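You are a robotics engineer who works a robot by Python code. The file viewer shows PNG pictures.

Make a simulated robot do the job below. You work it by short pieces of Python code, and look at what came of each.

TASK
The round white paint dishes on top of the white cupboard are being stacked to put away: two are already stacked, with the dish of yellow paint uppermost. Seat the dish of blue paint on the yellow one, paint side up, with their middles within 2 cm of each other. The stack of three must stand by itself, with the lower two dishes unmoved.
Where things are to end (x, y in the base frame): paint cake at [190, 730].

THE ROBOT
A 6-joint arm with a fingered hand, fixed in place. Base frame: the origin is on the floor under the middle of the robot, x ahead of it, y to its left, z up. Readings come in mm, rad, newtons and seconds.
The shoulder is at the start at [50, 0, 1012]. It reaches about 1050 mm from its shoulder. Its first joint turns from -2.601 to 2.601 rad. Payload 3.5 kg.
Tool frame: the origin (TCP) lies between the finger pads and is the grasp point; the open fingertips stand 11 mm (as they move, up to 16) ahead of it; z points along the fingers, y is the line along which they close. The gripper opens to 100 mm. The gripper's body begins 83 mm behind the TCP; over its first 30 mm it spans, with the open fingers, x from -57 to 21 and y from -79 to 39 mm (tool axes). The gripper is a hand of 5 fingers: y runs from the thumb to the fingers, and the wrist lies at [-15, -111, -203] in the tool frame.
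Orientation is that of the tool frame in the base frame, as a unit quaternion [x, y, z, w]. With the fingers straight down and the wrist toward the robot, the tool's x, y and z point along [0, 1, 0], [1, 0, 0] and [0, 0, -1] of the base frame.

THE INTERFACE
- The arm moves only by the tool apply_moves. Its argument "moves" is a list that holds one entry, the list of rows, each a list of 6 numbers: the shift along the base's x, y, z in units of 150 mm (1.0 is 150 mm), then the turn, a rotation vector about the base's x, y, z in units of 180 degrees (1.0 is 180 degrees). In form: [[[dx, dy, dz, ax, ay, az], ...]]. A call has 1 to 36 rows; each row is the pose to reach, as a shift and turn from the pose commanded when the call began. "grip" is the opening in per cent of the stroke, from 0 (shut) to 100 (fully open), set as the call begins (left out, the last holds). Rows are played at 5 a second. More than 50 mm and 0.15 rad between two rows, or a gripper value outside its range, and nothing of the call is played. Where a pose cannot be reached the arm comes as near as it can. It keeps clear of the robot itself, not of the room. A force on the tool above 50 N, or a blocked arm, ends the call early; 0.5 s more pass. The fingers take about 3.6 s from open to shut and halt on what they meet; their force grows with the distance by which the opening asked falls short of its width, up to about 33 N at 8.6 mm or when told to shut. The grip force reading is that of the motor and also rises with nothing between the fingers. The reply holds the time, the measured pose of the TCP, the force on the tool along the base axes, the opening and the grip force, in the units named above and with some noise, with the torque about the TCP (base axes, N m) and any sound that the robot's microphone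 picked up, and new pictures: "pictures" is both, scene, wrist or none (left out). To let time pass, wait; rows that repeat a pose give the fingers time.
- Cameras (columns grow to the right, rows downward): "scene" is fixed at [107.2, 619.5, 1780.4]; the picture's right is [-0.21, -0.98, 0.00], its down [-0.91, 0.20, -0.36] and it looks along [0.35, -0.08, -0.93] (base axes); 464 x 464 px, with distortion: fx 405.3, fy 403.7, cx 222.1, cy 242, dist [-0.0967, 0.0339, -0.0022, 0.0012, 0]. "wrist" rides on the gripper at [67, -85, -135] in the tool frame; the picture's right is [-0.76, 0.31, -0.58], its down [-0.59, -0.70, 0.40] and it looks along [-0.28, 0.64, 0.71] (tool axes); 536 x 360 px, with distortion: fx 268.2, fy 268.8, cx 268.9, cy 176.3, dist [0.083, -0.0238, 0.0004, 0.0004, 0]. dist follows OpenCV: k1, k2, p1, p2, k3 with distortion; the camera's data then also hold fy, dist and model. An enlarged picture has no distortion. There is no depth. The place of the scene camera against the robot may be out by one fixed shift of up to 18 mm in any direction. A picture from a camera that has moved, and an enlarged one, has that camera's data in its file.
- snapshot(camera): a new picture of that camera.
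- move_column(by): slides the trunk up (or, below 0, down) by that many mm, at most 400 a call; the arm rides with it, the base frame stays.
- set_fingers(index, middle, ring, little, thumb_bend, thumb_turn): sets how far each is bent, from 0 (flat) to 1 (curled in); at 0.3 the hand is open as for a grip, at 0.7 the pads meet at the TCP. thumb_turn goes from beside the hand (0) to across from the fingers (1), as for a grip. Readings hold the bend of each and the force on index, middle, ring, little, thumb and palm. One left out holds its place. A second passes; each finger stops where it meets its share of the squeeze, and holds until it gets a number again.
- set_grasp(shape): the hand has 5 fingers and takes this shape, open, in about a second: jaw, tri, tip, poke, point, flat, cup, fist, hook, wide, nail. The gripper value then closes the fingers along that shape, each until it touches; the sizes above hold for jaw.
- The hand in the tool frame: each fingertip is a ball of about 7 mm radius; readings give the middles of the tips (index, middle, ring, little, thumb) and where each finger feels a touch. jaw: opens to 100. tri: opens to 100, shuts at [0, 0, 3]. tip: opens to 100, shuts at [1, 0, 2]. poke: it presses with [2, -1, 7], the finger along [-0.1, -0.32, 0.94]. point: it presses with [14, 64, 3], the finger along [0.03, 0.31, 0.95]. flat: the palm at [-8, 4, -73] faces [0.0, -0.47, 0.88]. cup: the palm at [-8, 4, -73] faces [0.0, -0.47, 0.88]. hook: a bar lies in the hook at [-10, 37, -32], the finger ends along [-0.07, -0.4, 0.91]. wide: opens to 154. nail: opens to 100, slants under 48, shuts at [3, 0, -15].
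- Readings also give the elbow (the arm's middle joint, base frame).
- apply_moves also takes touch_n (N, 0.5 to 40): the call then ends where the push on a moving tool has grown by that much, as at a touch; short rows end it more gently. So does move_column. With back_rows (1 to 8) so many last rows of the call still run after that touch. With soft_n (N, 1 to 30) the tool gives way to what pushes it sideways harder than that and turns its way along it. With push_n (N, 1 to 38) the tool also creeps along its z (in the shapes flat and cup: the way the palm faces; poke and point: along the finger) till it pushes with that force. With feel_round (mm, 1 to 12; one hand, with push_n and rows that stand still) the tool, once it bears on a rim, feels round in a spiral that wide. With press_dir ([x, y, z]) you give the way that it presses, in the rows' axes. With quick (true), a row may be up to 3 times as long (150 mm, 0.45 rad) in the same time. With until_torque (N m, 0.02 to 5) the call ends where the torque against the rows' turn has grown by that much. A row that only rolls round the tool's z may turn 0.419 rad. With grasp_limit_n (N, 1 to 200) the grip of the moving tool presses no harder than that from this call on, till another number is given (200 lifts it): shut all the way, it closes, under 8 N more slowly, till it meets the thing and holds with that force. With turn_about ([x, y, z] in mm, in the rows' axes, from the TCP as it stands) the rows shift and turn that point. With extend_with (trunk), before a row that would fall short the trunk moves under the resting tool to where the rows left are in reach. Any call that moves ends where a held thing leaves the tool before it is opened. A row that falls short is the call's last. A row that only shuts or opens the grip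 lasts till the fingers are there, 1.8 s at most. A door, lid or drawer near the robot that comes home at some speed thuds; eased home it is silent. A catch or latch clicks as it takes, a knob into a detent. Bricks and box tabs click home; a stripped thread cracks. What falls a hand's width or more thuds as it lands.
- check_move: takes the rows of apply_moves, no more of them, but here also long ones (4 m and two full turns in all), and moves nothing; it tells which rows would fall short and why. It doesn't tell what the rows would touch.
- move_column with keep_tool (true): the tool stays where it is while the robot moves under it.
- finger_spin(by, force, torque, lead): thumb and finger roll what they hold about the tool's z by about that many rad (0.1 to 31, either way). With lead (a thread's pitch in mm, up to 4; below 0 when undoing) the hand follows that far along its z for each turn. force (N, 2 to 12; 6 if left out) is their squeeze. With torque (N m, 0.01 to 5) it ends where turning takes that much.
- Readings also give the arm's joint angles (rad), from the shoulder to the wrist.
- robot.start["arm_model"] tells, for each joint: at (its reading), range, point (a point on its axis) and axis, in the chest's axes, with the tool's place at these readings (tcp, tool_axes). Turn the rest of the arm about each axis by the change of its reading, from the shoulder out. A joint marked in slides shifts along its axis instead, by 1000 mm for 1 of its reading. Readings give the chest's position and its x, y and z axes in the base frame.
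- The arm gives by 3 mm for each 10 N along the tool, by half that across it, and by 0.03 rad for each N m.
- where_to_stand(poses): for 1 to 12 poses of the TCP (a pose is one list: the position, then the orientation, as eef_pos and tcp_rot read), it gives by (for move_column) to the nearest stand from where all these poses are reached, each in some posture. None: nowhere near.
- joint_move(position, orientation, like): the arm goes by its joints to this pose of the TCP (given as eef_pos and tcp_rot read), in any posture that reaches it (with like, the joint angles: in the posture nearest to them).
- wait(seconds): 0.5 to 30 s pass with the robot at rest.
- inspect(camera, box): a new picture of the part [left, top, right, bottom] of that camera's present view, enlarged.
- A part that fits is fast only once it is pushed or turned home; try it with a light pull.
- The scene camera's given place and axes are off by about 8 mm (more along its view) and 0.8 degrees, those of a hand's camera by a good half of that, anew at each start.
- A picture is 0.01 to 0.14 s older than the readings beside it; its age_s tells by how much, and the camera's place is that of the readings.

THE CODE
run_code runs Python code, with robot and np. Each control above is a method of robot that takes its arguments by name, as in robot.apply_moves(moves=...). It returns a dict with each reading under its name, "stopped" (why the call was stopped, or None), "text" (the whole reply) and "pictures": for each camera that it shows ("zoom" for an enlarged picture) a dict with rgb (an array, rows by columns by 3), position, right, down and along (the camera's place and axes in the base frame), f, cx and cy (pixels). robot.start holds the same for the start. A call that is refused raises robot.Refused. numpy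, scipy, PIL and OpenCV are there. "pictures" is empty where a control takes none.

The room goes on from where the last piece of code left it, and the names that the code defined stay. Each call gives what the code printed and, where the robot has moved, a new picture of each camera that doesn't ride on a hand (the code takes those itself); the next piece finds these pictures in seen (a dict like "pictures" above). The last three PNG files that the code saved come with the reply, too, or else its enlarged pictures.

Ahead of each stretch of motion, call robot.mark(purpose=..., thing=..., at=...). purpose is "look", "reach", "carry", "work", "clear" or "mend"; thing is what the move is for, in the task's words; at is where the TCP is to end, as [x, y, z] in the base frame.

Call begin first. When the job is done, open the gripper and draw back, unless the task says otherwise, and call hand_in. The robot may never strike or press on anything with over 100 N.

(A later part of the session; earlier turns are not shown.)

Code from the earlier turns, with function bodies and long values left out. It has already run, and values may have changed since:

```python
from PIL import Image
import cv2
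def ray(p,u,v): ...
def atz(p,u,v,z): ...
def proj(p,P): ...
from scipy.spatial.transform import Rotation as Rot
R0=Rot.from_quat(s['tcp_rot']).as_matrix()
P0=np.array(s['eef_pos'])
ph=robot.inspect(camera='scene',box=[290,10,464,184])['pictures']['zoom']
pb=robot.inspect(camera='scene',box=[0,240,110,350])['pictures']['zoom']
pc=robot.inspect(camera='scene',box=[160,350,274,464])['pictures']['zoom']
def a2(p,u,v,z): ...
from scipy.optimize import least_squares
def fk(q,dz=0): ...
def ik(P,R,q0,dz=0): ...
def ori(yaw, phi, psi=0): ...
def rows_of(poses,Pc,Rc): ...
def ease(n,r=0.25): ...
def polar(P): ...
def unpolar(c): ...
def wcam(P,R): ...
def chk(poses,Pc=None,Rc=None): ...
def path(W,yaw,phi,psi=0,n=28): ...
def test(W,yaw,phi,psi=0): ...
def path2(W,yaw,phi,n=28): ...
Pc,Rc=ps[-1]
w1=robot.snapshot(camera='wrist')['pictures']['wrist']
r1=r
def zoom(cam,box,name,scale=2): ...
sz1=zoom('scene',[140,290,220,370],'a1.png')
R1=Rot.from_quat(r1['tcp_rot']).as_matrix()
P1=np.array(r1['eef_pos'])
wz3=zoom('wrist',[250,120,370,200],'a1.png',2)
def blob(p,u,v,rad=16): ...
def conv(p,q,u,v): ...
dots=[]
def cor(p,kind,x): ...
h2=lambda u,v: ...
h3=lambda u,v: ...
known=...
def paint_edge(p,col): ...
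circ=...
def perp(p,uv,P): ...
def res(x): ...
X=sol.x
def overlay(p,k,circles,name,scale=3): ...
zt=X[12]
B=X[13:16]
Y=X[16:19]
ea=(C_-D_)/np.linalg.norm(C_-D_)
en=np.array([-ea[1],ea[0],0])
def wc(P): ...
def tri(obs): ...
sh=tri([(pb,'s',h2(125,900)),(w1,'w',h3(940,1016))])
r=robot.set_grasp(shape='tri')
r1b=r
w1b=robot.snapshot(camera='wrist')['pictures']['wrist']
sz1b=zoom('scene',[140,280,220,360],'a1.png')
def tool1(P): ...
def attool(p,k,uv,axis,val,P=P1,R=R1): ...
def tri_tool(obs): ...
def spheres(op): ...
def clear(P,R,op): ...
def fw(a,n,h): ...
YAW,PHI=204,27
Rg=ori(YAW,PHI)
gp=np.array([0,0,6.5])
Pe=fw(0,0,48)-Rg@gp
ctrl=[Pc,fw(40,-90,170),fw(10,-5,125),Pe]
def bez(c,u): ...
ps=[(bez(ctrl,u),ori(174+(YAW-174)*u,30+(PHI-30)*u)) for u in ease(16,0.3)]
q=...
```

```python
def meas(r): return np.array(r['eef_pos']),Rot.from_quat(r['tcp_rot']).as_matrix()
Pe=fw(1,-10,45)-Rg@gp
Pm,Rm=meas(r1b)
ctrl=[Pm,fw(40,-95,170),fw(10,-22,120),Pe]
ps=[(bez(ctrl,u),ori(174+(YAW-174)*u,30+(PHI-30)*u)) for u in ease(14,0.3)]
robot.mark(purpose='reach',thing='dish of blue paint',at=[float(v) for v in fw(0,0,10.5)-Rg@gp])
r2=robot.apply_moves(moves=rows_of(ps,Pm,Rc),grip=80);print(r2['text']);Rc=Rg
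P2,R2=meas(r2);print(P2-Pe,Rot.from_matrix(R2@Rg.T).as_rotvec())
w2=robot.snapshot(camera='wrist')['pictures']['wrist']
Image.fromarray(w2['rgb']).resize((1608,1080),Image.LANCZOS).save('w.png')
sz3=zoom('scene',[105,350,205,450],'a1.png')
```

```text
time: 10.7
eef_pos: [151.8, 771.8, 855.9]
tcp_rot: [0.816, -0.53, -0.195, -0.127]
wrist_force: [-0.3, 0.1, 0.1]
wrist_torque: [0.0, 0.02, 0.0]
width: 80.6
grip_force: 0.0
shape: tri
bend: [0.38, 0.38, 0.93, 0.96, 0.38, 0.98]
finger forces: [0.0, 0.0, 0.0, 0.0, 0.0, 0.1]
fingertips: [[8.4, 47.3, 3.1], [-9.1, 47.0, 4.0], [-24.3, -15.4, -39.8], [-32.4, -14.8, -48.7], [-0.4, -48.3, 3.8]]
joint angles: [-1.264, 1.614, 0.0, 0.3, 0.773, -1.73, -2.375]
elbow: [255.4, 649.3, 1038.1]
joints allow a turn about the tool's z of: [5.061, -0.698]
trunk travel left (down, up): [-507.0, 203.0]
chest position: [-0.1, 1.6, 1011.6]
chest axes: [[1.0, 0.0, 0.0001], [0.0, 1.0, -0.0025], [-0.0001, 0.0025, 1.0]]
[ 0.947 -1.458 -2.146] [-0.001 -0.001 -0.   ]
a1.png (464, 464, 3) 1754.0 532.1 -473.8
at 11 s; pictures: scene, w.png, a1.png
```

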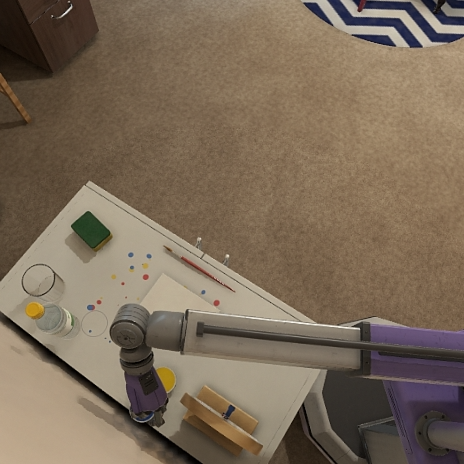

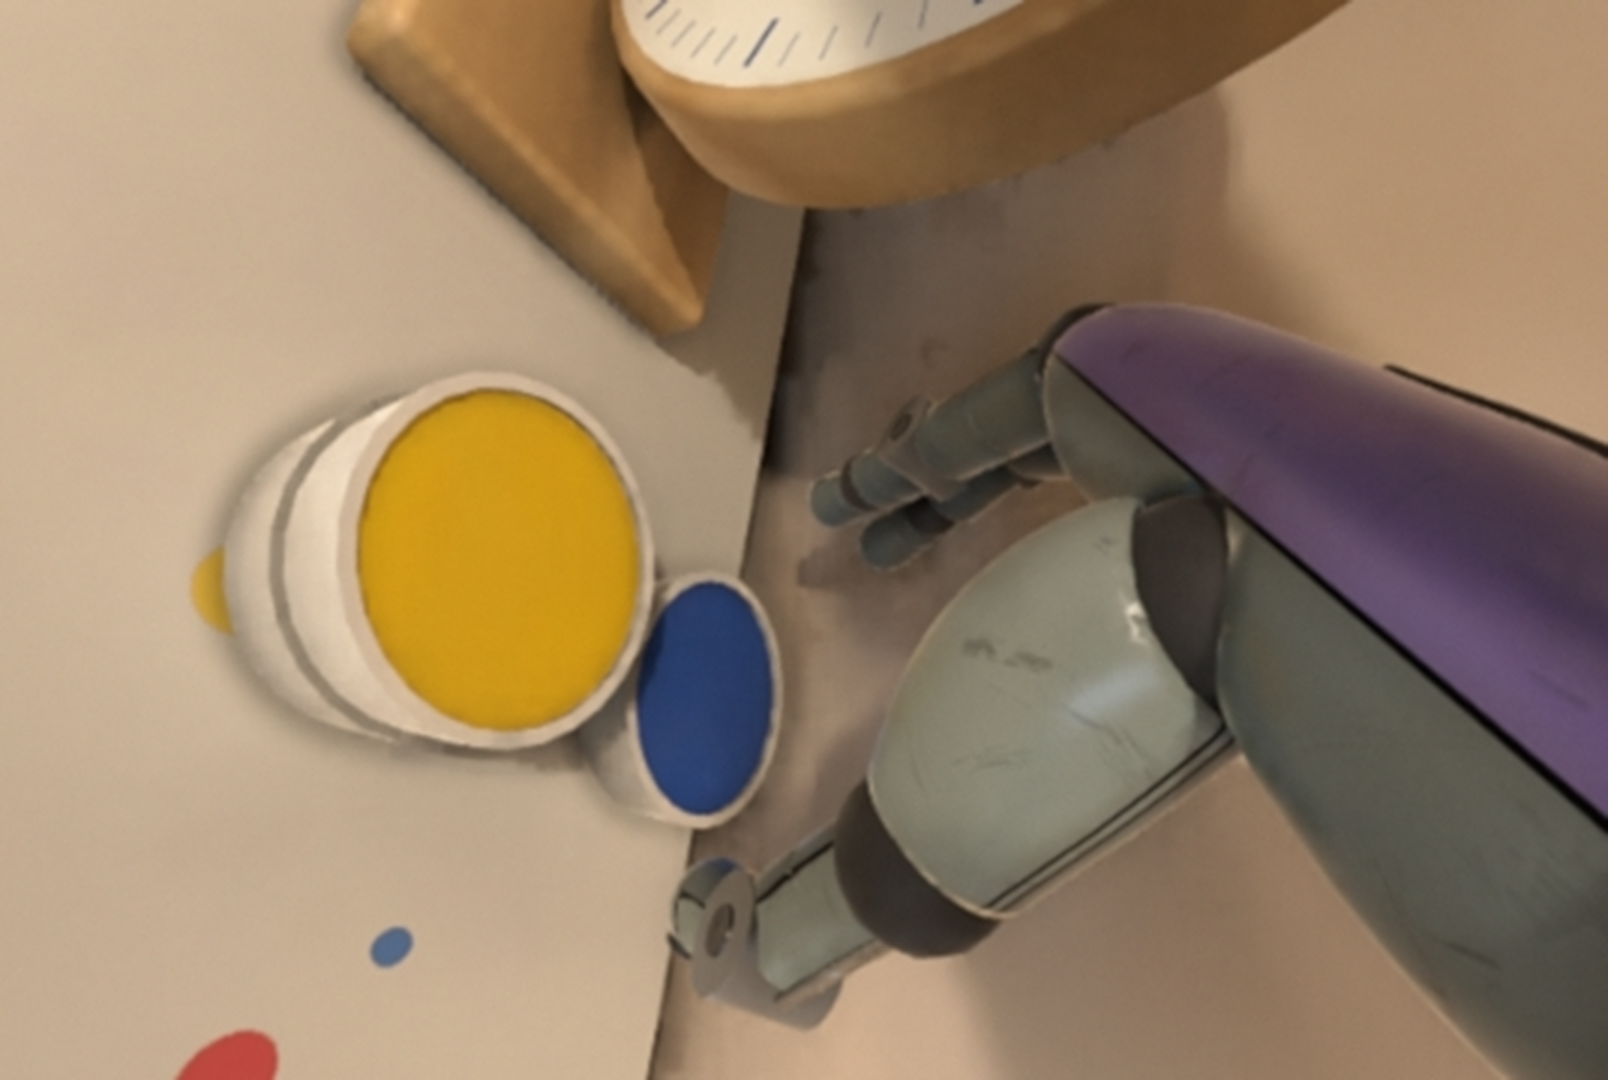

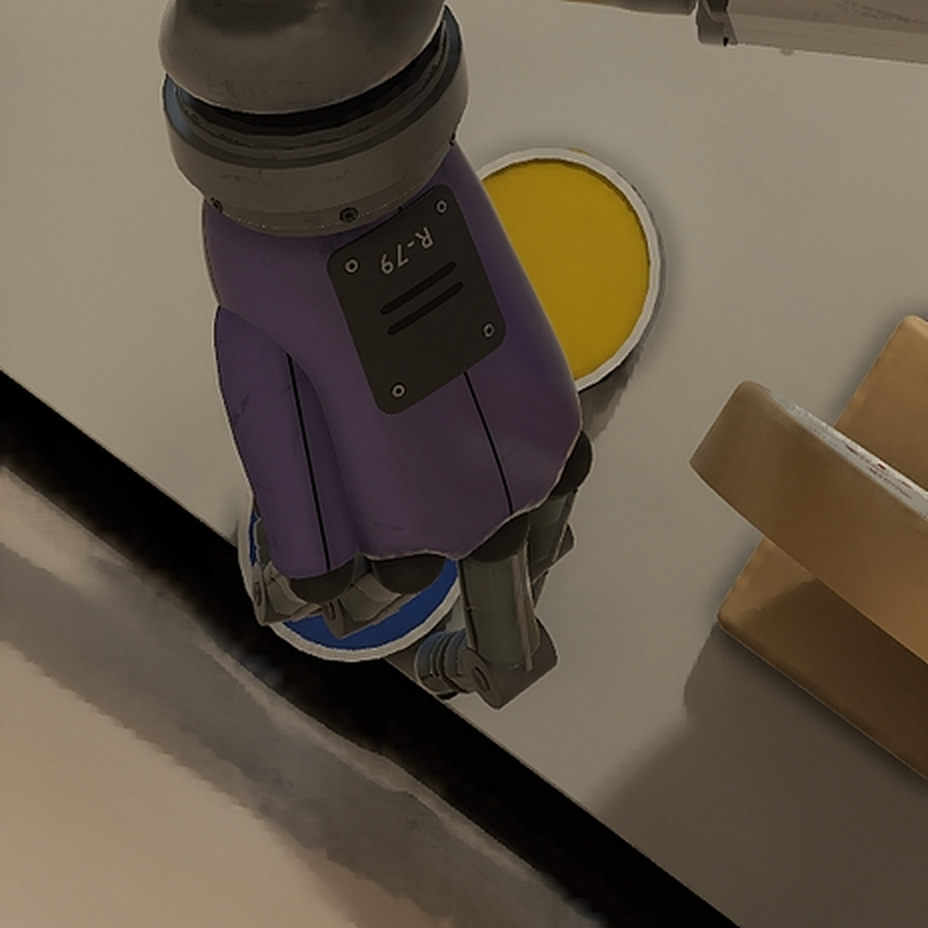

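```python
wz4=zoom('wrist',[60,110,320,335],'a0.png',2)
wz5=zoom('wrist',[250,130,370,210],'a1.png',2)
g=conv(w2,wz4,*h3(391,946));cb,nb=blob(wz4,*g);print(cb,nb)
dots[0].append((wz4,'w',cb))
circ+= [(wz4,'w',paint_edge(wz4,'b'),0),(wz4,'w',paint_edge(wz4,'y'),1)]
tips2=np.array(r2['fingertips'])@R2.T+P2
print(proj(cor(w2,'w',X),tips2)*3+1,proj(cor(wz5,'w',X),tips2[:2])*2+.5,proj(cor(sz3,'s',X),tips2[:2])*2+.5)
known+=[(sz3,'s',h2(446,667),tips2[1],1),(w2,'w',h3(835,501),tips2[0],.8),(w2,'w',h3(887,543),tips2[1],.8),(w2,'w',h3(717,903),tips2[4],1)]
xs=np.r_[[1]*3,[.001]*3,[1]*3,[.001]*3,[1]*8]
sol=least_squares(res,X,x_scale=xs);X=sol.x
print(X,sol.cost);print(np.sqrt(np.diag(np.linalg.inv(sol.jac.T@sol.jac))))
zt=X[12];B=X[13:16];Y=X[16:19]
overlay(wz4,'w',[([*Y[:2],zt],30,(255,0,0)),([*Y[:2],zt+16],30,(0,255,0)),([*Y[:2],zt+32],30,(0,0,255)),([*B[:2],zt],30,(255,0,0)),([*B[:2],zt+16],30,(0,255,0))],'a0.png')
print(wc(tips2))
```

```text
a0.png (357, 536, 3) 436.2 390.0 106.7
a1.png (357, 536, 3) 1203.1 86.0 206.7
[171.986 324.167] 276
[[ 833.561  500.694]
 [ 882.312  543.717]
 [1026.601  754.906]
 [1102.613  766.222]
 [ 717.412  906.622]] [[249.821 326.766]
 [395.44  455.086]] [[501.479 632.979]
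 [440.936 675.861]]
[ -1.112 -25.952  -9.615   0.013   0.009  -0.015  -1.068   4.412  -0.523
   0.004  -0.002   0.005 801.038 140.194 784.989 817.215 191.988 727.637
 833.529  27.589] 40.14024617415703
[2.84  2.907 1.579 0.003 0.003 0.002 0.358 0.481 0.69  0.002 0.001 0.003
 0.991 0.774 0.531 0.733 0.62  0.463 0.68  0.107]
[[-47.409  -6.582  48.27 ]
 [-41.492   8.301  55.386]
 [ 14.681 -19.526 101.358]
 [ 15.239 -16.32  112.96 ]
 [ 44.941 -32.607  51.681]]
at 11 s; pictures: a1.png, a0.png
```

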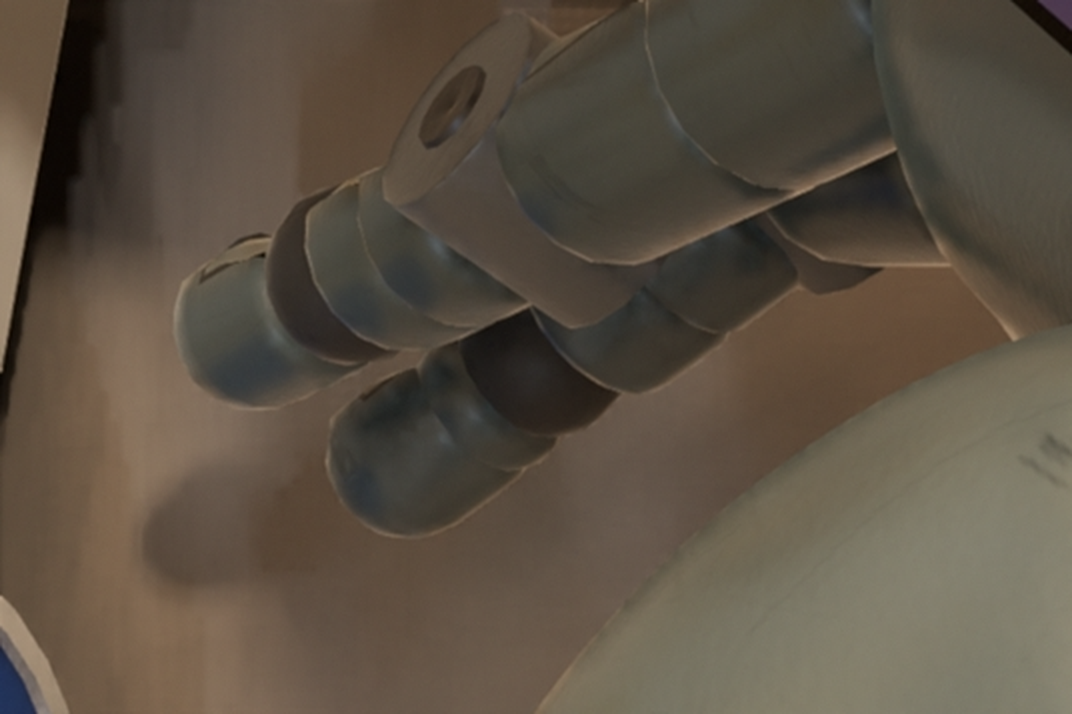

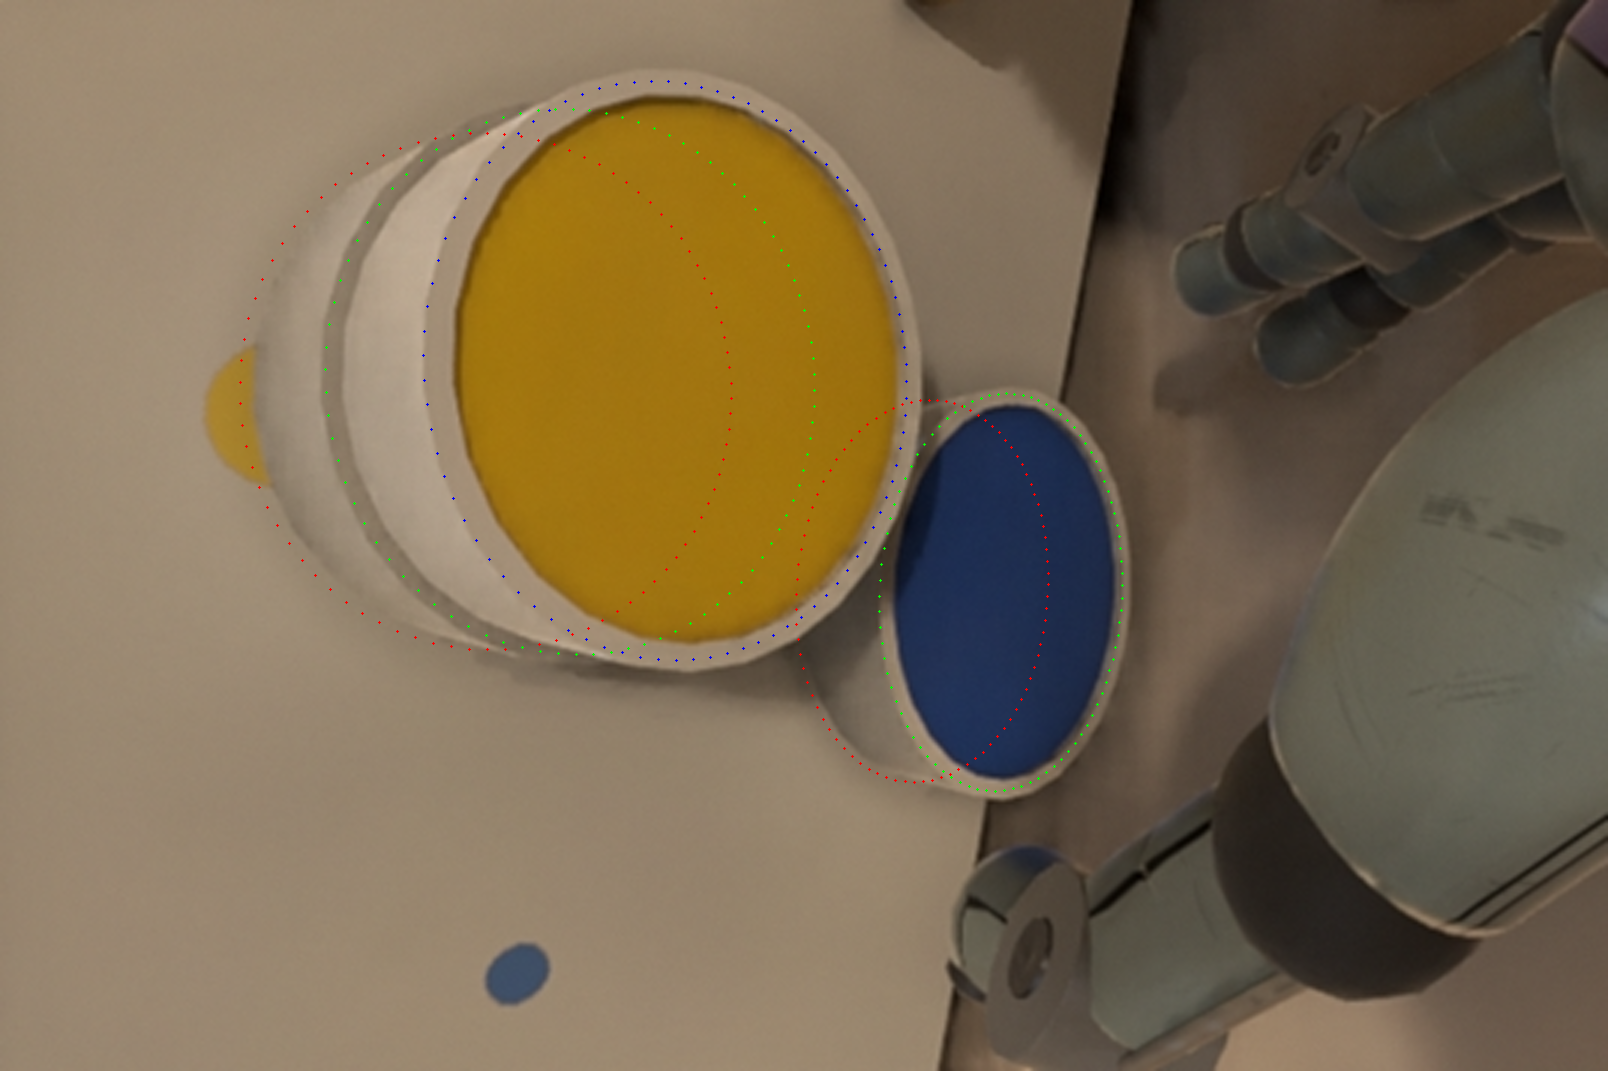

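```python
print('little corner',wc(atz(cor(sz3,'s',X),*h2(260,625),zt+100)),'wall',wc(tri([(pb,'s',h2(125,900)),(w1,'w',h3(940,1016))])))
YAW,PHI=202,23;Rg=ori(YAW,PHI);gp=np.array([-0.4,-0.1,4.7])
Pg=fw(0,0,11.7)-Rg@gp
print(Pg,clear(Pg,Rg,80),ik(Pg,Rg,np.array(r2['joint angles'])))
ctrl=[P2,P2+(Pg-P2)*[.6,.6,.25],P2+(Pg-P2)*[1,1,.5],Pg]
ps=[(bez(ctrl,u),ori(204+(YAW-204)*min(1,u*1.4),27+(PHI-27)*min(1,u*1.4))) for u in ease(8,0.3)]
t=chk(ps,P2,Rc);print(t)
if t.startswith('every'):
    robot.mark(purpose='reach',thing='dish of blue paint',at=[float(v) for v in Pg])
    r3=robot.apply_moves(moves=rows_of(ps,P2,Rc),touch_n=4);print(r3['text']);Rc=Rg
    P3,R3=meas(r3);print(P3-Pg);tips3=np.array(r3['fingertips'])@R3.T+P3;print(wc(tips3))
    wz6=zoom('wrist',[150,130,330,320],'a0.png',2)
    sz4=zoom('scene',[105,360,195,450],'a1.png')
```

```text
little corner [ -4.443  19.222 100.   ] wall [272.389  45.201 151.028]
[140.927 782.907 816.908] {'wall': (np.float64(3.3), 'lPIP'), 'clock': (np.float64(32.4), 'palm'), 'stack': (np.float64(25.1), 'tIP')} [-1.292  1.568  0.     0.315  0.736 -1.693 -2.323]
every row is in reach
time: 13.0
eef_pos: [140.1, 784.3, 817.9]
tcp_rot: [0.812, -0.548, -0.165, -0.114]
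wrist_force: [0.0, 0.3, -0.3]
wrist_torque: [-0.01, 0.01, -0.01]
width: 80.6
grip_force: 0.0
shape: tri
bend: [0.38, 0.38, 0.93, 0.96, 0.38, 0.98]
finger forces: [0.1, 0.0, 0.0, 0.0, 0.0, 0.1]
fingertips: [[8.4, 47.3, 3.1], [-9.1, 47.0, 4.0], [-24.3, -15.4, -39.8], [-32.4, -14.8, -48.7], [-0.4, -48.3, 3.8]]
joint angles: [-1.293, 1.573, 0.0, 0.312, 0.735, -1.691, -2.323]
elbow: [240.1, 664.3, 1013.7]
joints allow a turn about the tool's z of: [4.887, -0.349]
trunk travel left (down, up): [-507.0, 203.0]
chest position: [-0.2, 1.6, 1011.6]
chest axes: [[1.0, 0.0, 0.0002], [0.0, 1.0, -0.0025], [-0.0002, 0.0025, 1.0]]
[-0.827  1.393  0.992]
[[-46.676  11.803  10.507]
 [-40.081  26.871  16.558]
 [ 16.061  -0.1    63.075]
 [ 16.986   3.795  74.439]
 [ 44.744 -17.339  13.732]]
a0.png (357, 536, 3) 514.4 321.8 88.2
a1.png (464, 464, 3) 1941.2 588.5 -573.8
at 13 s; pictures: scene, a0.png, a1.png
```

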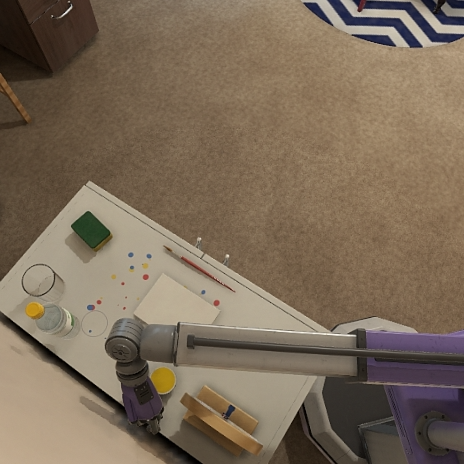

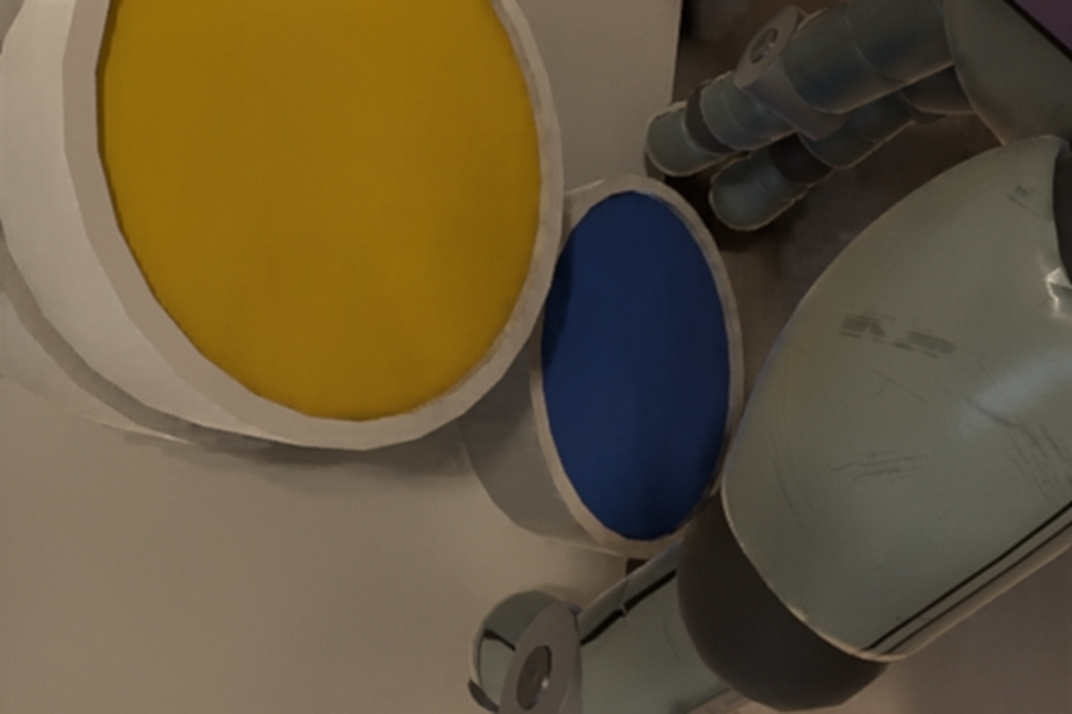

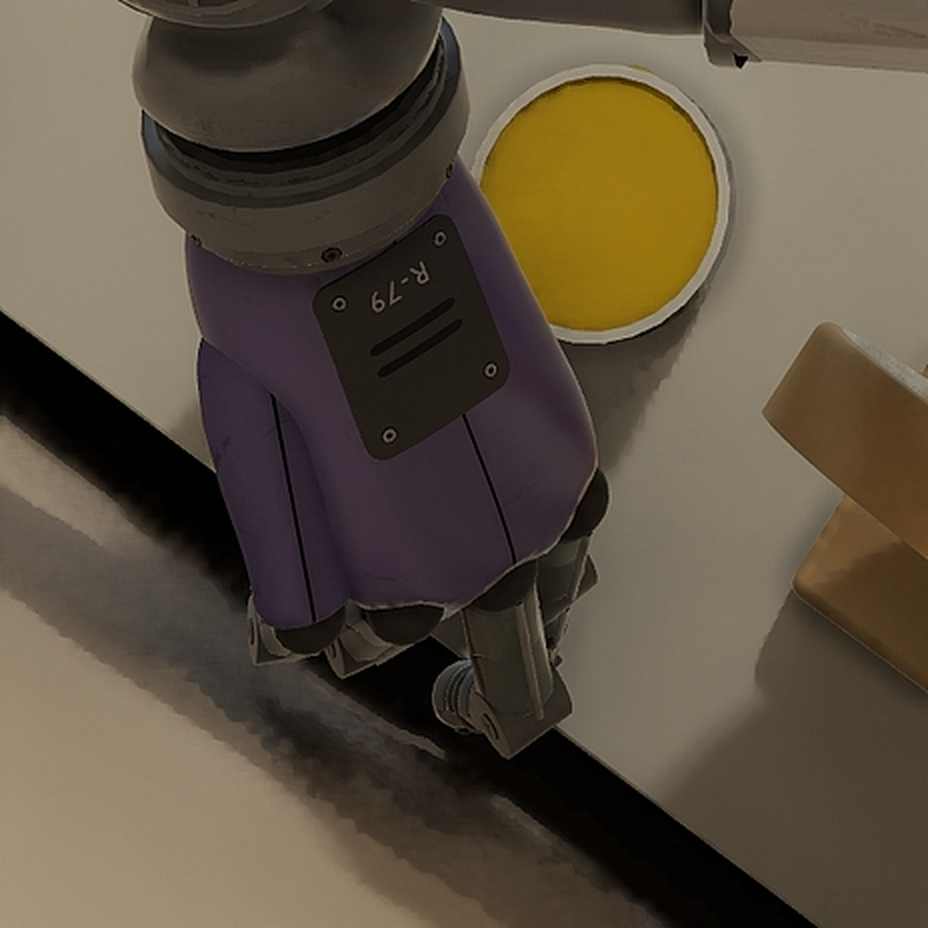

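```python
def fitc(p,k,pts,C0,rad):
    pc_=cor(p,k,X)
    so=least_squares(lambda C:[np.linalg.norm((atz(pc_,*uv,C[2])-C)[:2])-rad for uv in pts],C0,loss='soft_l1',f_scale=0.5);return so.x,np.std(so.fun)
print(fitc(wz6,'w',paint_edge(wz6,'b'),B,X[19]),B)
circ+=[(wz6,'w',paint_edge(wz6,'b'),0)]
known+=[(wz6,'w',h2(677,143),tips3[0],.7),(wz6,'w',h2(742,199),tips3[1],.7),(wz6,'w',h2(528,650),tips3[4],.7)]
sol=least_squares(res,X,x_scale=xs);print(sol.x,sol.cost);X=sol.x
zt=X[12];B=X[13:16];Y=X[16:19];print(wc(tips3),wc(P3+R3@gp))
```

```text
(array([136.849, 786.549, 815.008]), np.float64(1.1010165691433325)) [140.194 784.989 817.215]
[  0.514 -26.015  -9.983   0.013   0.007  -0.016  -1.255   4.593  -0.797
   0.005  -0.001   0.003 801.316 139.877 785.114 817.271 192.02  727.754
 833.559  27.504] 77.42717852469552
[[-46.539  11.491  10.23 ]
 [-39.944  26.559  16.28 ]
 [ 16.199  -0.412  62.797]
 [ 17.124   3.483  74.162]
 [ 44.882 -17.651  13.455]] [ 0.55   1.261 12.42 ]
at 13 s; pictures: none, as the robot has not moved
```

```python
overlay(wz6,'w',[([*Y[:2],zt+33.5],30.8,(0,0,255)),([*B[:2],zt],29,(255,0,0)),([*B[:2],zt+17],30.8,(0,255,0)),(B,X[19],(255,255,0))],'a0.png')
im=np.array(Image.open('a0.png'))
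for u,v in paint_edge(wz6,'b'): cv2.circle(im,(int(u*3+1),int(v*3+1)),3,(255,0,255),-1)
Image.fromarray(im).save('a0.png')
```

```text
at 13 s; pictures: a0.png
```

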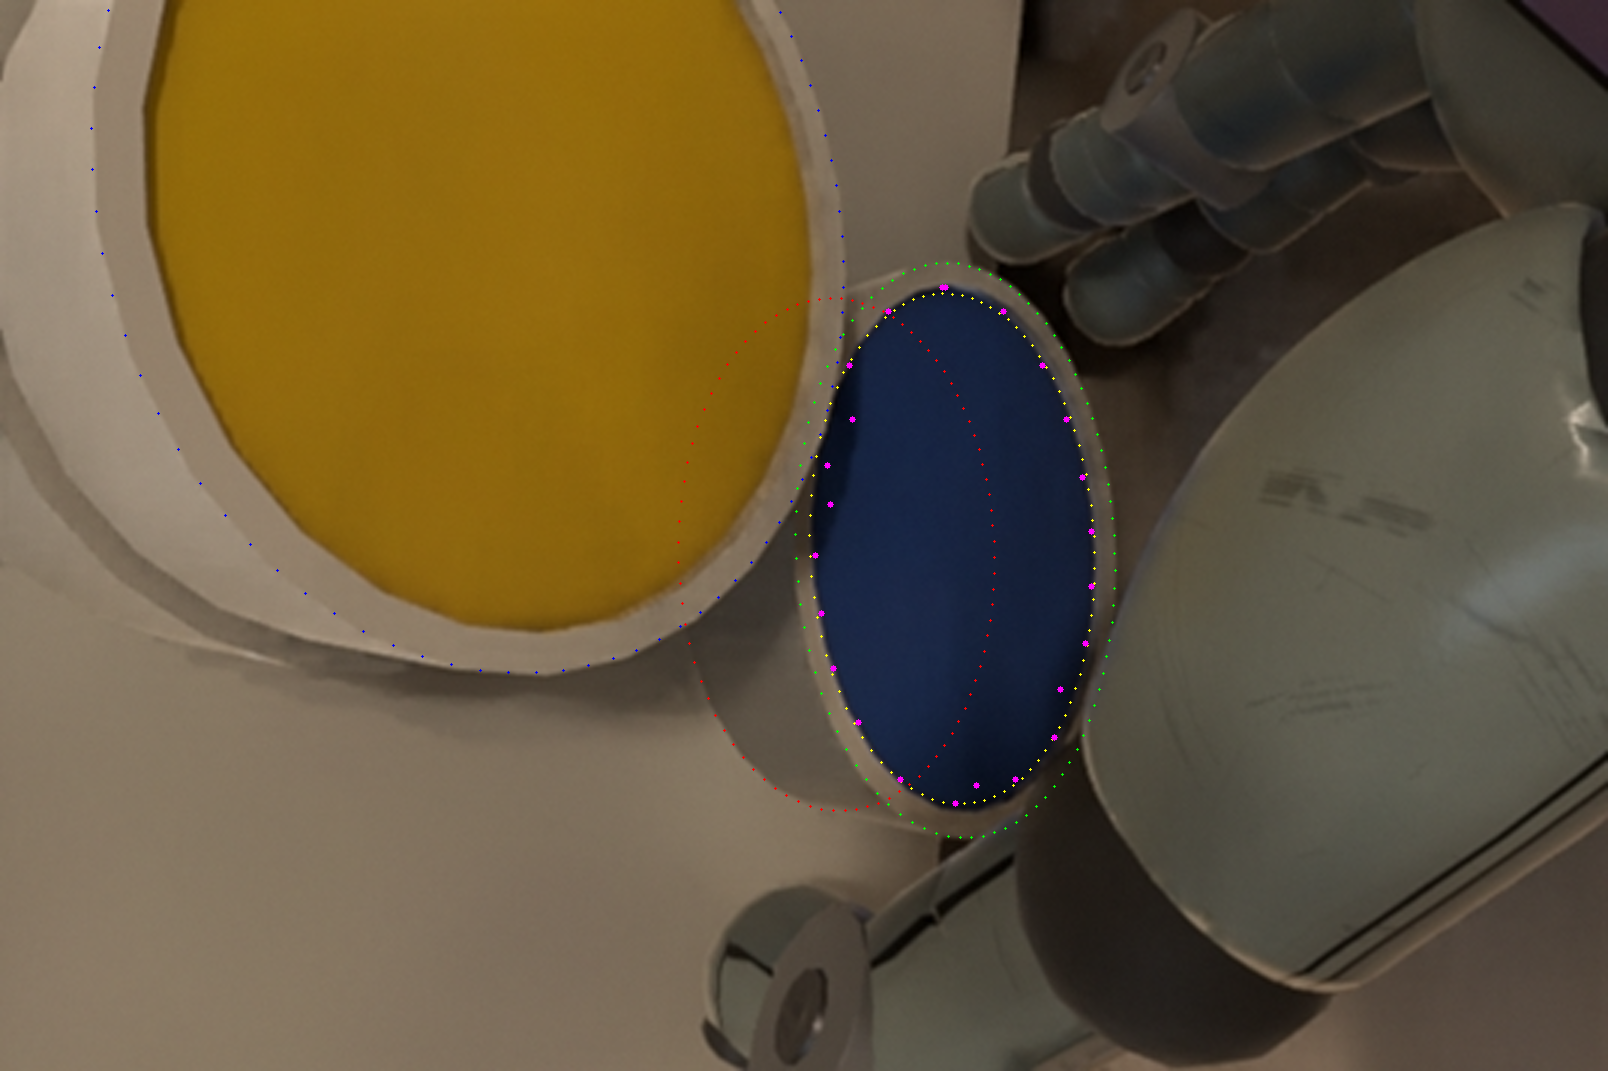

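```python
Pg=P3-1.2*en-0.4*ea+[0,0,-1.5]
robot.mark(purpose='reach',thing='dish of blue paint',at=[float(v) for v in Pg])
r4=robot.apply_moves(moves=rows_of([(Pg,Rc)]*4,P3,Rc),grip=0,grasp_limit_n=8);print(r4['text'])
P4,R4=meas(r4);tips4=np.array(r4['fingertips'])@R4.T+P4;print(wc(tips4))
wz7=zoom('wrist',[150,130,330,320],'a0.png',2)
overlay(wz7,'w',[([*Y[:2],zt+33.5],30.8,(0,0,255)),([*B[:2],zt],29,(255,0,0)),([*B[:2],zt+17],30.8,(0,255,0))],'a0.png')
```

```text
time: 14.3
eef_pos: [139.2, 782.0, 816.2]
tcp_rot: [0.812, -0.548, -0.165, -0.114]
wrist_force: [-1.0, -1.0, 0.3]
mean force: [0.24, -0.14, -0.1]
wrist_torque: [0.0, -0.01, -0.02]
width: 55.8
grip_force: 1.7
shape: tri
bend: [0.5, 0.49, 0.93, 0.96, 0.46, 0.99]
finger forces: [0.7, 0.8, 0.1, 0.1, 1.4, 0.1]
fingertips: [[8.7, 32.1, 4.3], [-9.0, 34.0, 4.4], [-24.3, -15.4, -39.8], [-32.4, -14.8, -48.7], [0.3, -38.9, 3.0]]
touch: [[8.0, 26.8, 4.4], [-7.8, 27.4, 3.7], -, -, [-0.1, -32.3, 3.1]]
joint angles: [-1.293, 1.569, 0.0, 0.311, 0.735, -1.691, -2.327]
elbow: [242.7, 663.6, 1012.5]
joints allow a turn about the tool's z of: [4.887, -0.349]
trunk travel left (down, up): [-507.0, 203.0]
chest position: [-0.2, 1.6, 1011.6]
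chest axes: [[1.0, 0.0, 0.0002], [0.0, 1.0, -0.0025], [-0.0002, 0.0025, 1.0]]
[[-34.69    4.802   7.374]
 [-30.178  20.6    14.229]
 [ 13.943  -1.418  61.097]
 [ 14.868   2.478  72.462]
 [ 33.582 -15.915  12.175]]
a0.png (357, 536, 3) 514.4 321.8 88.2
at 14 s; pictures: scene, a0.png
```

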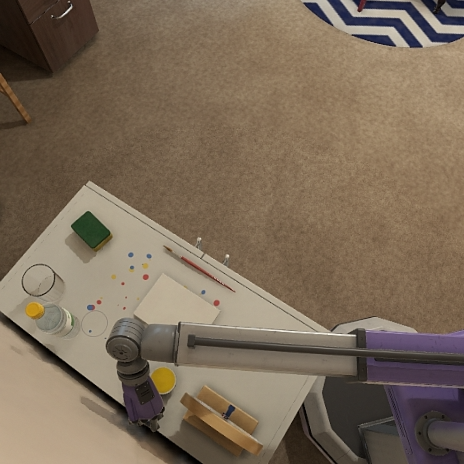

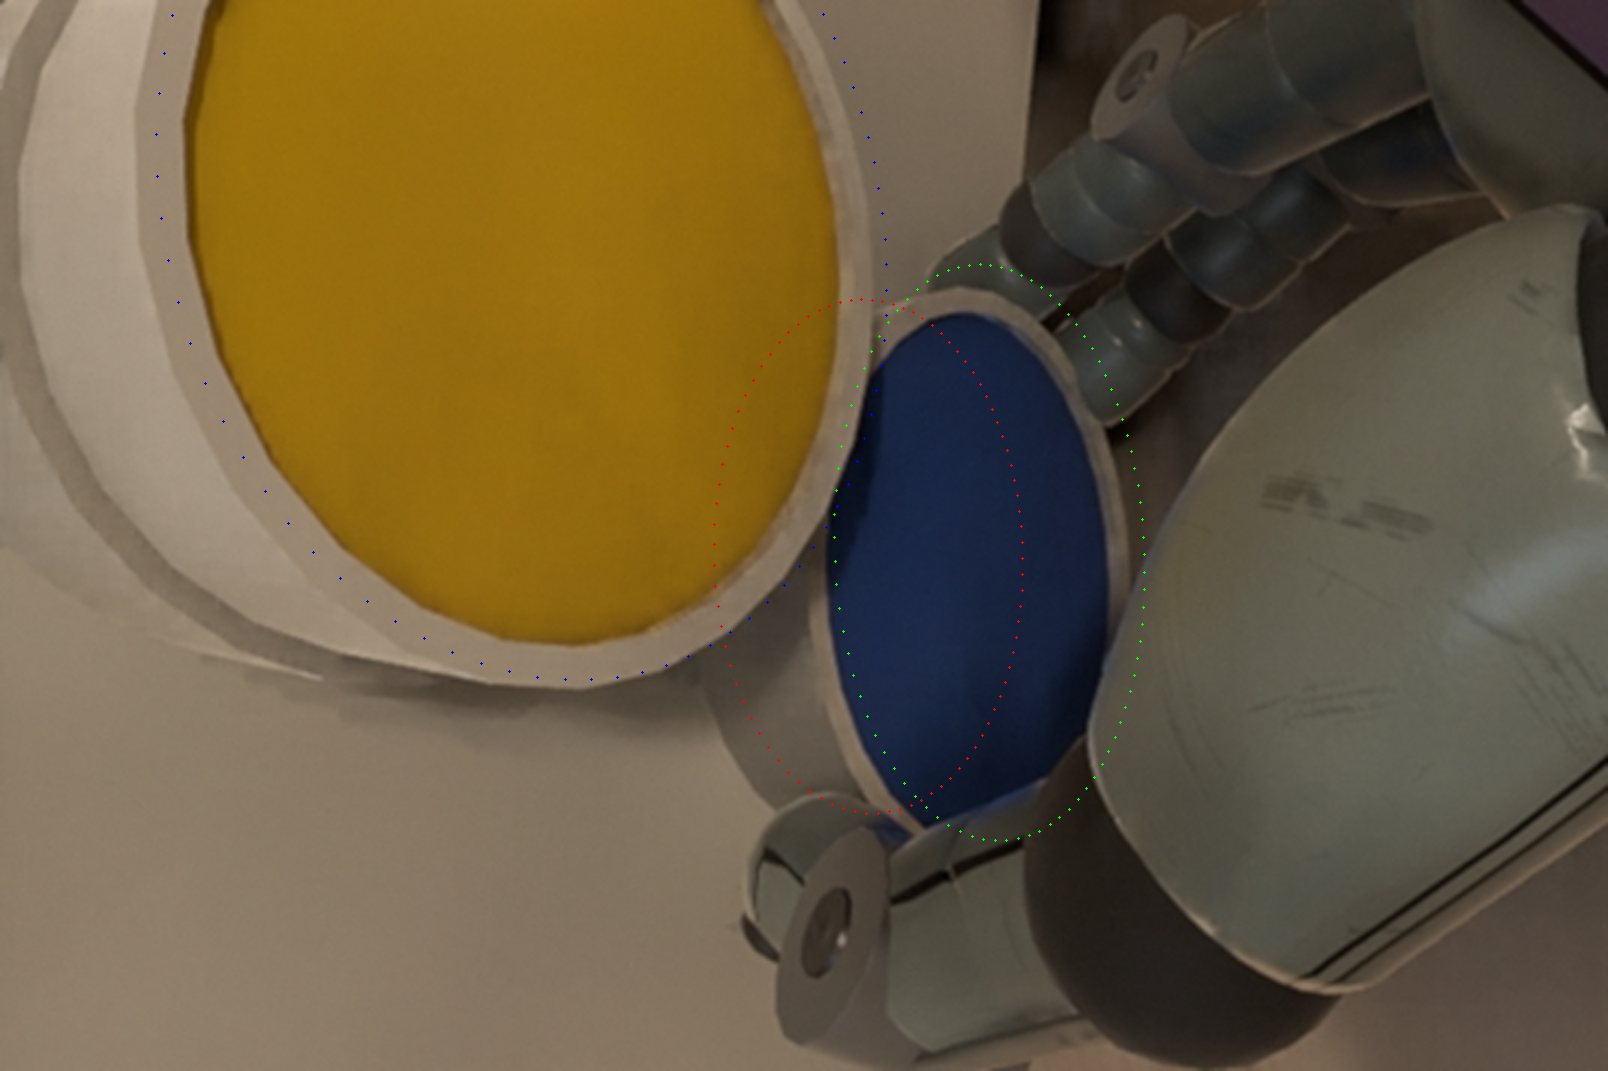

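```python
sn=robot.snapshot(camera='wrist');print(sn.keys())
if 'grip_force' in sn: r5=sn
else: r5=robot.wait(seconds=0.5)
print(r5['text'])
P5,R5=meas(r5);tips5=np.array(r5['fingertips'])@R5.T+P5;print(wc(tips5))
wz7=zoom('wrist',[150,130,330,320],'a0.png',2)
sz5=zoom('scene',[105,360,195,450],'a1.png')
```

```text
dict_keys(['stopped', 'text', 'taken', 'pictures'])
time: 14.8
eef_pos: [139.3, 781.9, 816.3]
tcp_rot: [0.812, -0.548, -0.165, -0.114]
wrist_force: [0.3, 0.4, 0.8]
mean force: [-0.01, 0.13, 0.04]
wrist_torque: [-0.03, 0.0, -0.01]
width: 52.9
grip_force: 8.1
shape: tri
bend: [0.5, 0.49, 0.95, 0.98, 0.48, 1.0]
finger forces: [3.5, 3.1, 0.0, 0.1, 6.6, 0.1]
fingertips: [[8.7, 32.1, 4.3], [-9.0, 34.0, 4.4], [-24.2, -16.8, -43.0], [-32.7, -16.0, -52.4], [-0.4, -36.8, 2.7]]
touch: [[8.5, 27.0, 4.0], [-8.7, 27.4, 3.5], -, -, [-0.7, -30.6, 3.7]]
joint angles: [-1.293, 1.569, 0.0, 0.311, 0.735, -1.691, -2.327]
elbow: [242.7, 663.6, 1012.5]
trunk travel left (down, up): [-507.0, 203.0]
chest position: [-0.2, 1.6, 1011.6]
chest axes: [[1.0, 0.0, 0.0002], [0.0, 1.0, -0.0025], [-0.0002, 0.0025, 1.0]]
[[-34.689   4.661   7.474]
 [-30.177  20.458  14.329]
 [ 14.704  -3.339  64.107]
 [ 15.508   0.793  76.087]
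 [ 31.846 -14.761  12.817]]
a0.png (357, 536, 3) 514.4 321.8 88.2
a1.png (464, 464, 3) 1941.2 588.5 -573.8
at 15 s; pictures: scene, a0.png, a1.png
```

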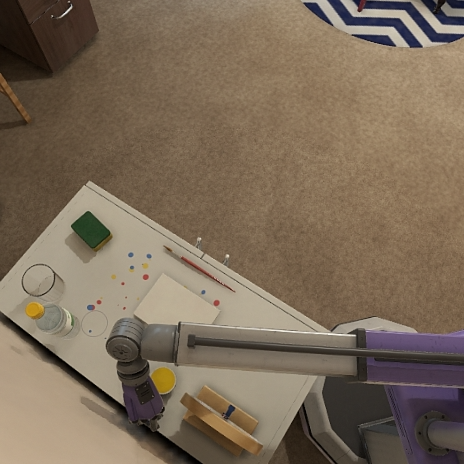

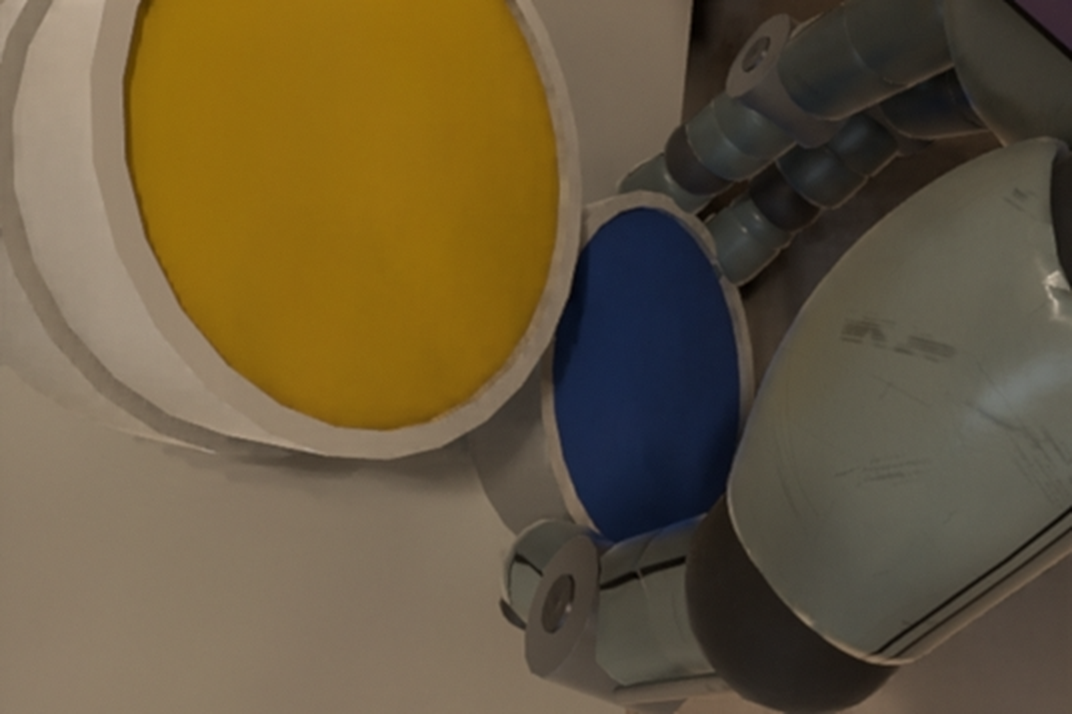

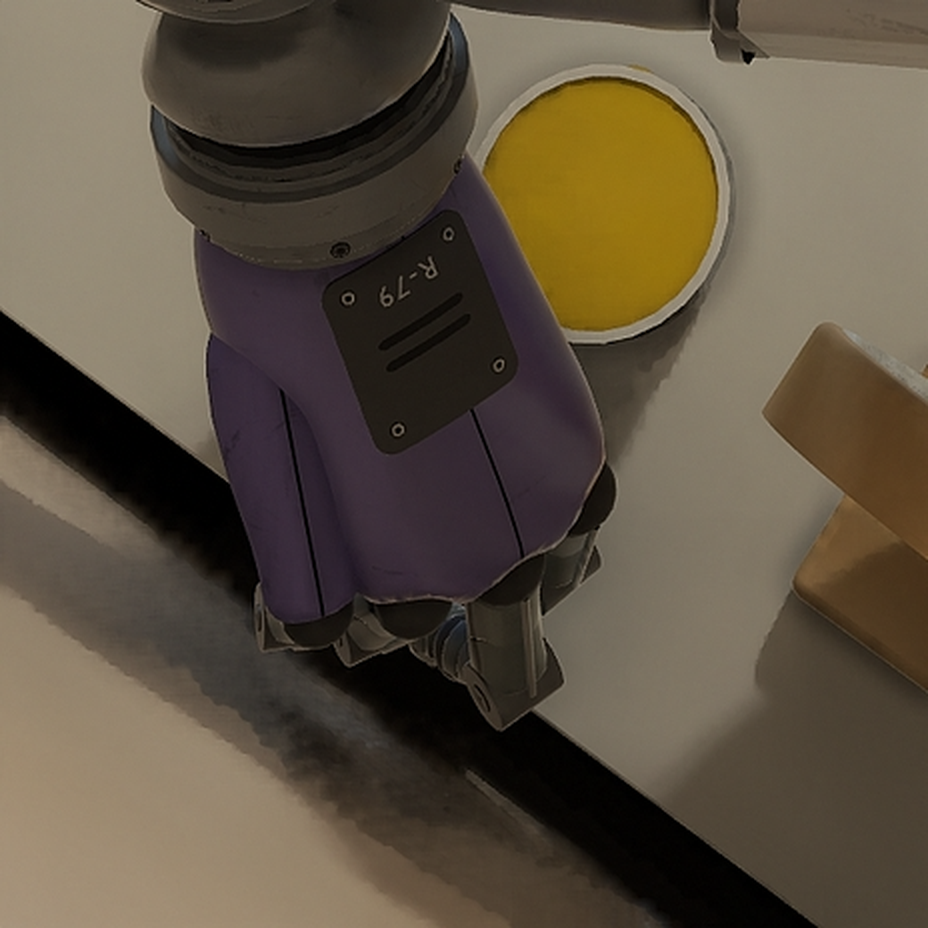

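```python
S5=cor(sz5,'s',X)
hub=tri([(pc,'s',h2(533,515)),(w1,'w',h3(610,106))]);print('hub',wc(hub),'Y',wc(Y))
for q_ in [(822,322),(763,412)]: print('clock',wc(atz(S5,*h2(*q_),hub[2])))
for nm,q_,h in [('mPIP',(566,690),52),('mPIP2',(503,729),58),('iPIP',(603,567),46),('iMCP',(614,505),83),('palm',(604,460),90)]: print(nm,wc(atz(S5,*h2(*q_),zt+h)))
Bh=B+0.3*ea-1.8*en  # dish middle in the grip
d=np.r_[(Y-Bh)[:2],0]
ctrl=[P5,P5+[0,0,62]+4*ea,P5+d*0.35+[0,0,66]+26*ea,P5+d+[0,0,45]+1*ea]
ps=[(bez(ctrl,u),Rc) for u in ease(12,0.3)]
for P,R in ps:
    c=Bh+P-P5;print(wc(c)-[0,0,16],'gap to stack',round(np.linalg.norm((c-Y)[:2])-62,1))
print(chk(ps,P5,Rc))
```

```text
hub [-162.229  -97.735  110.129] Y [ -3.154 -77.455  32.244]
clock [-67.633 -87.25  110.129]
clock [-67.675 -65.812 110.129]
mPIP [-61.117   7.346  52.   ]
mPIP2 [-54.795  20.361  58.   ]
iPIP [-52.485 -16.435  46.   ]
iMCP [-50.033 -31.339  83.   ]
palm [-43.481 -37.924  90.   ]
[ 0.511 -1.821  2.968] gap to stack 13.7
[ 1.289 -2.143 11.449] gap to stack 13.4
[ 2.97  -3.528 23.783] gap to stack 12.2
[ 5.765 -7.232 37.455] gap to stack 8.8
[  8.612 -13.156  47.428] gap to stack 3.4
[ 10.79  -21.187  53.581] gap to stack -4.0
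[ 11.654 -31.286  56.242] gap to stack -13.5
[ 10.557 -43.416  55.739] gap to stack -25.3
[  6.998 -57.121  52.531] gap to stack -39.3
[  2.618 -68.045  48.766] gap to stack -51.0
[ -0.848 -75.047  45.972] gap to stack -58.7
[ -2.154 -77.455  44.956] gap to stack -61.0
every row is in reach
at 15 s; pictures: scene
```

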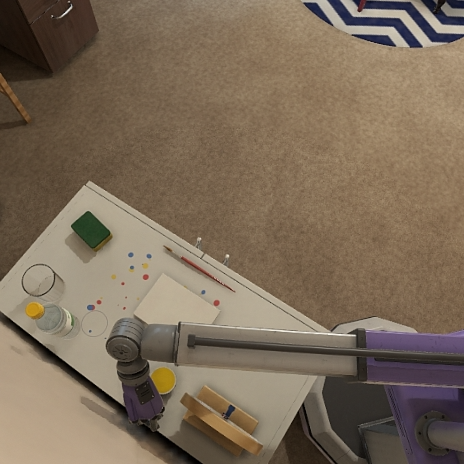

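```python
off=P5-Bh
cc=[Bh,Bh+[0,0,62]+4*ea,Bh+d*0.35+[0,0,66]+24*ea,Bh+d+[0,0,44]+1*ea]
ps=[]
for u in ease(12,0.3):
    Rz=Rot.from_euler('z',-11*(lambda t:t*t*(3-2*t))(np.clip((u-0.2)/0.8,0,1)),degrees=True).as_matrix()
    ps.append((bez(cc,u)+Rz@off,Rz@Rc))
t=chk(ps,P5,Rc);print(t)
if t.startswith('every'):
    robot.mark(purpose='carry',thing='dish of blue paint',at=[float(v) for v in ps[-1][0]-[0,0,11]])
    r6=robot.apply_moves(moves=rows_of(ps,P5,Rc));print(r6['text']);Rc=ps[-1][1]
    P6,R6=meas(r6);print(P6-ps[-1][0]);print(wc(np.array(r6['fingertips'])@R6.T+P6))
    wz8=zoom('wrist',[150,130,330,320],'a0.png',2)
    sz6=zoom('scene',[115,340,205,430],'a1.png')
```

```text
every row is in reach
time: 17.7
eef_pos: [190.8, 725.2, 860.5]
tcp_rot: [0.757, -0.623, -0.152, -0.125]
wrist_force: [-0.5, 0.2, -0.9]
wrist_torque: [-0.01, 0.0, -0.01]
width: 51.2
grip_force: 8.2
shape: tri
bend: [0.51, 0.5, 1.0, 1.0, 0.49, 1.0]
finger forces: [5.1, 4.6, 0.0, 0.0, 9.7, 0.0]
fingertips: [[8.7, 32.1, 4.3], [-9.7, 33.3, 4.1], [-23.6, -19.7, -53.9], [-32.7, -17.1, -62.3], [-0.4, -36.8, 2.7]]
touch: [[7.7, 26.5, 4.2], [-9.3, 26.5, 3.7], -, -, [0.3, -30.8, 4.2]]
joint angles: [-1.204, 1.63, 0.0, 0.251, 0.744, -1.672, -2.203]
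elbow: [278.0, 586.9, 1048.8]
joints allow a turn about the tool's z of: [4.887, -0.873]
trunk travel left (down, up): [-507.0, 203.0]
chest position: [0.0, 1.5, 1011.6]
chest axes: [[1.0, 0.0, 0.0], [0.0, 1.0, -0.0024], [0.0, 0.0024, 1.0]]
[ 0.493 -1.544  0.2  ]
[[-36.096 -66.002  51.865]
 [-27.767 -51.251  59.15 ]
 [ 11.153 -88.487 118.014]
 [ 11.831 -82.756 129.275]
 [ 25.646 -97.556  56.843]]
a0.png (357, 536, 3) 514.4 321.8 88.2
a1.png (464, 464, 3) 1966.5 542.0 -480.9
at 18 s; pictures: scene, a0.png, a1.png
```

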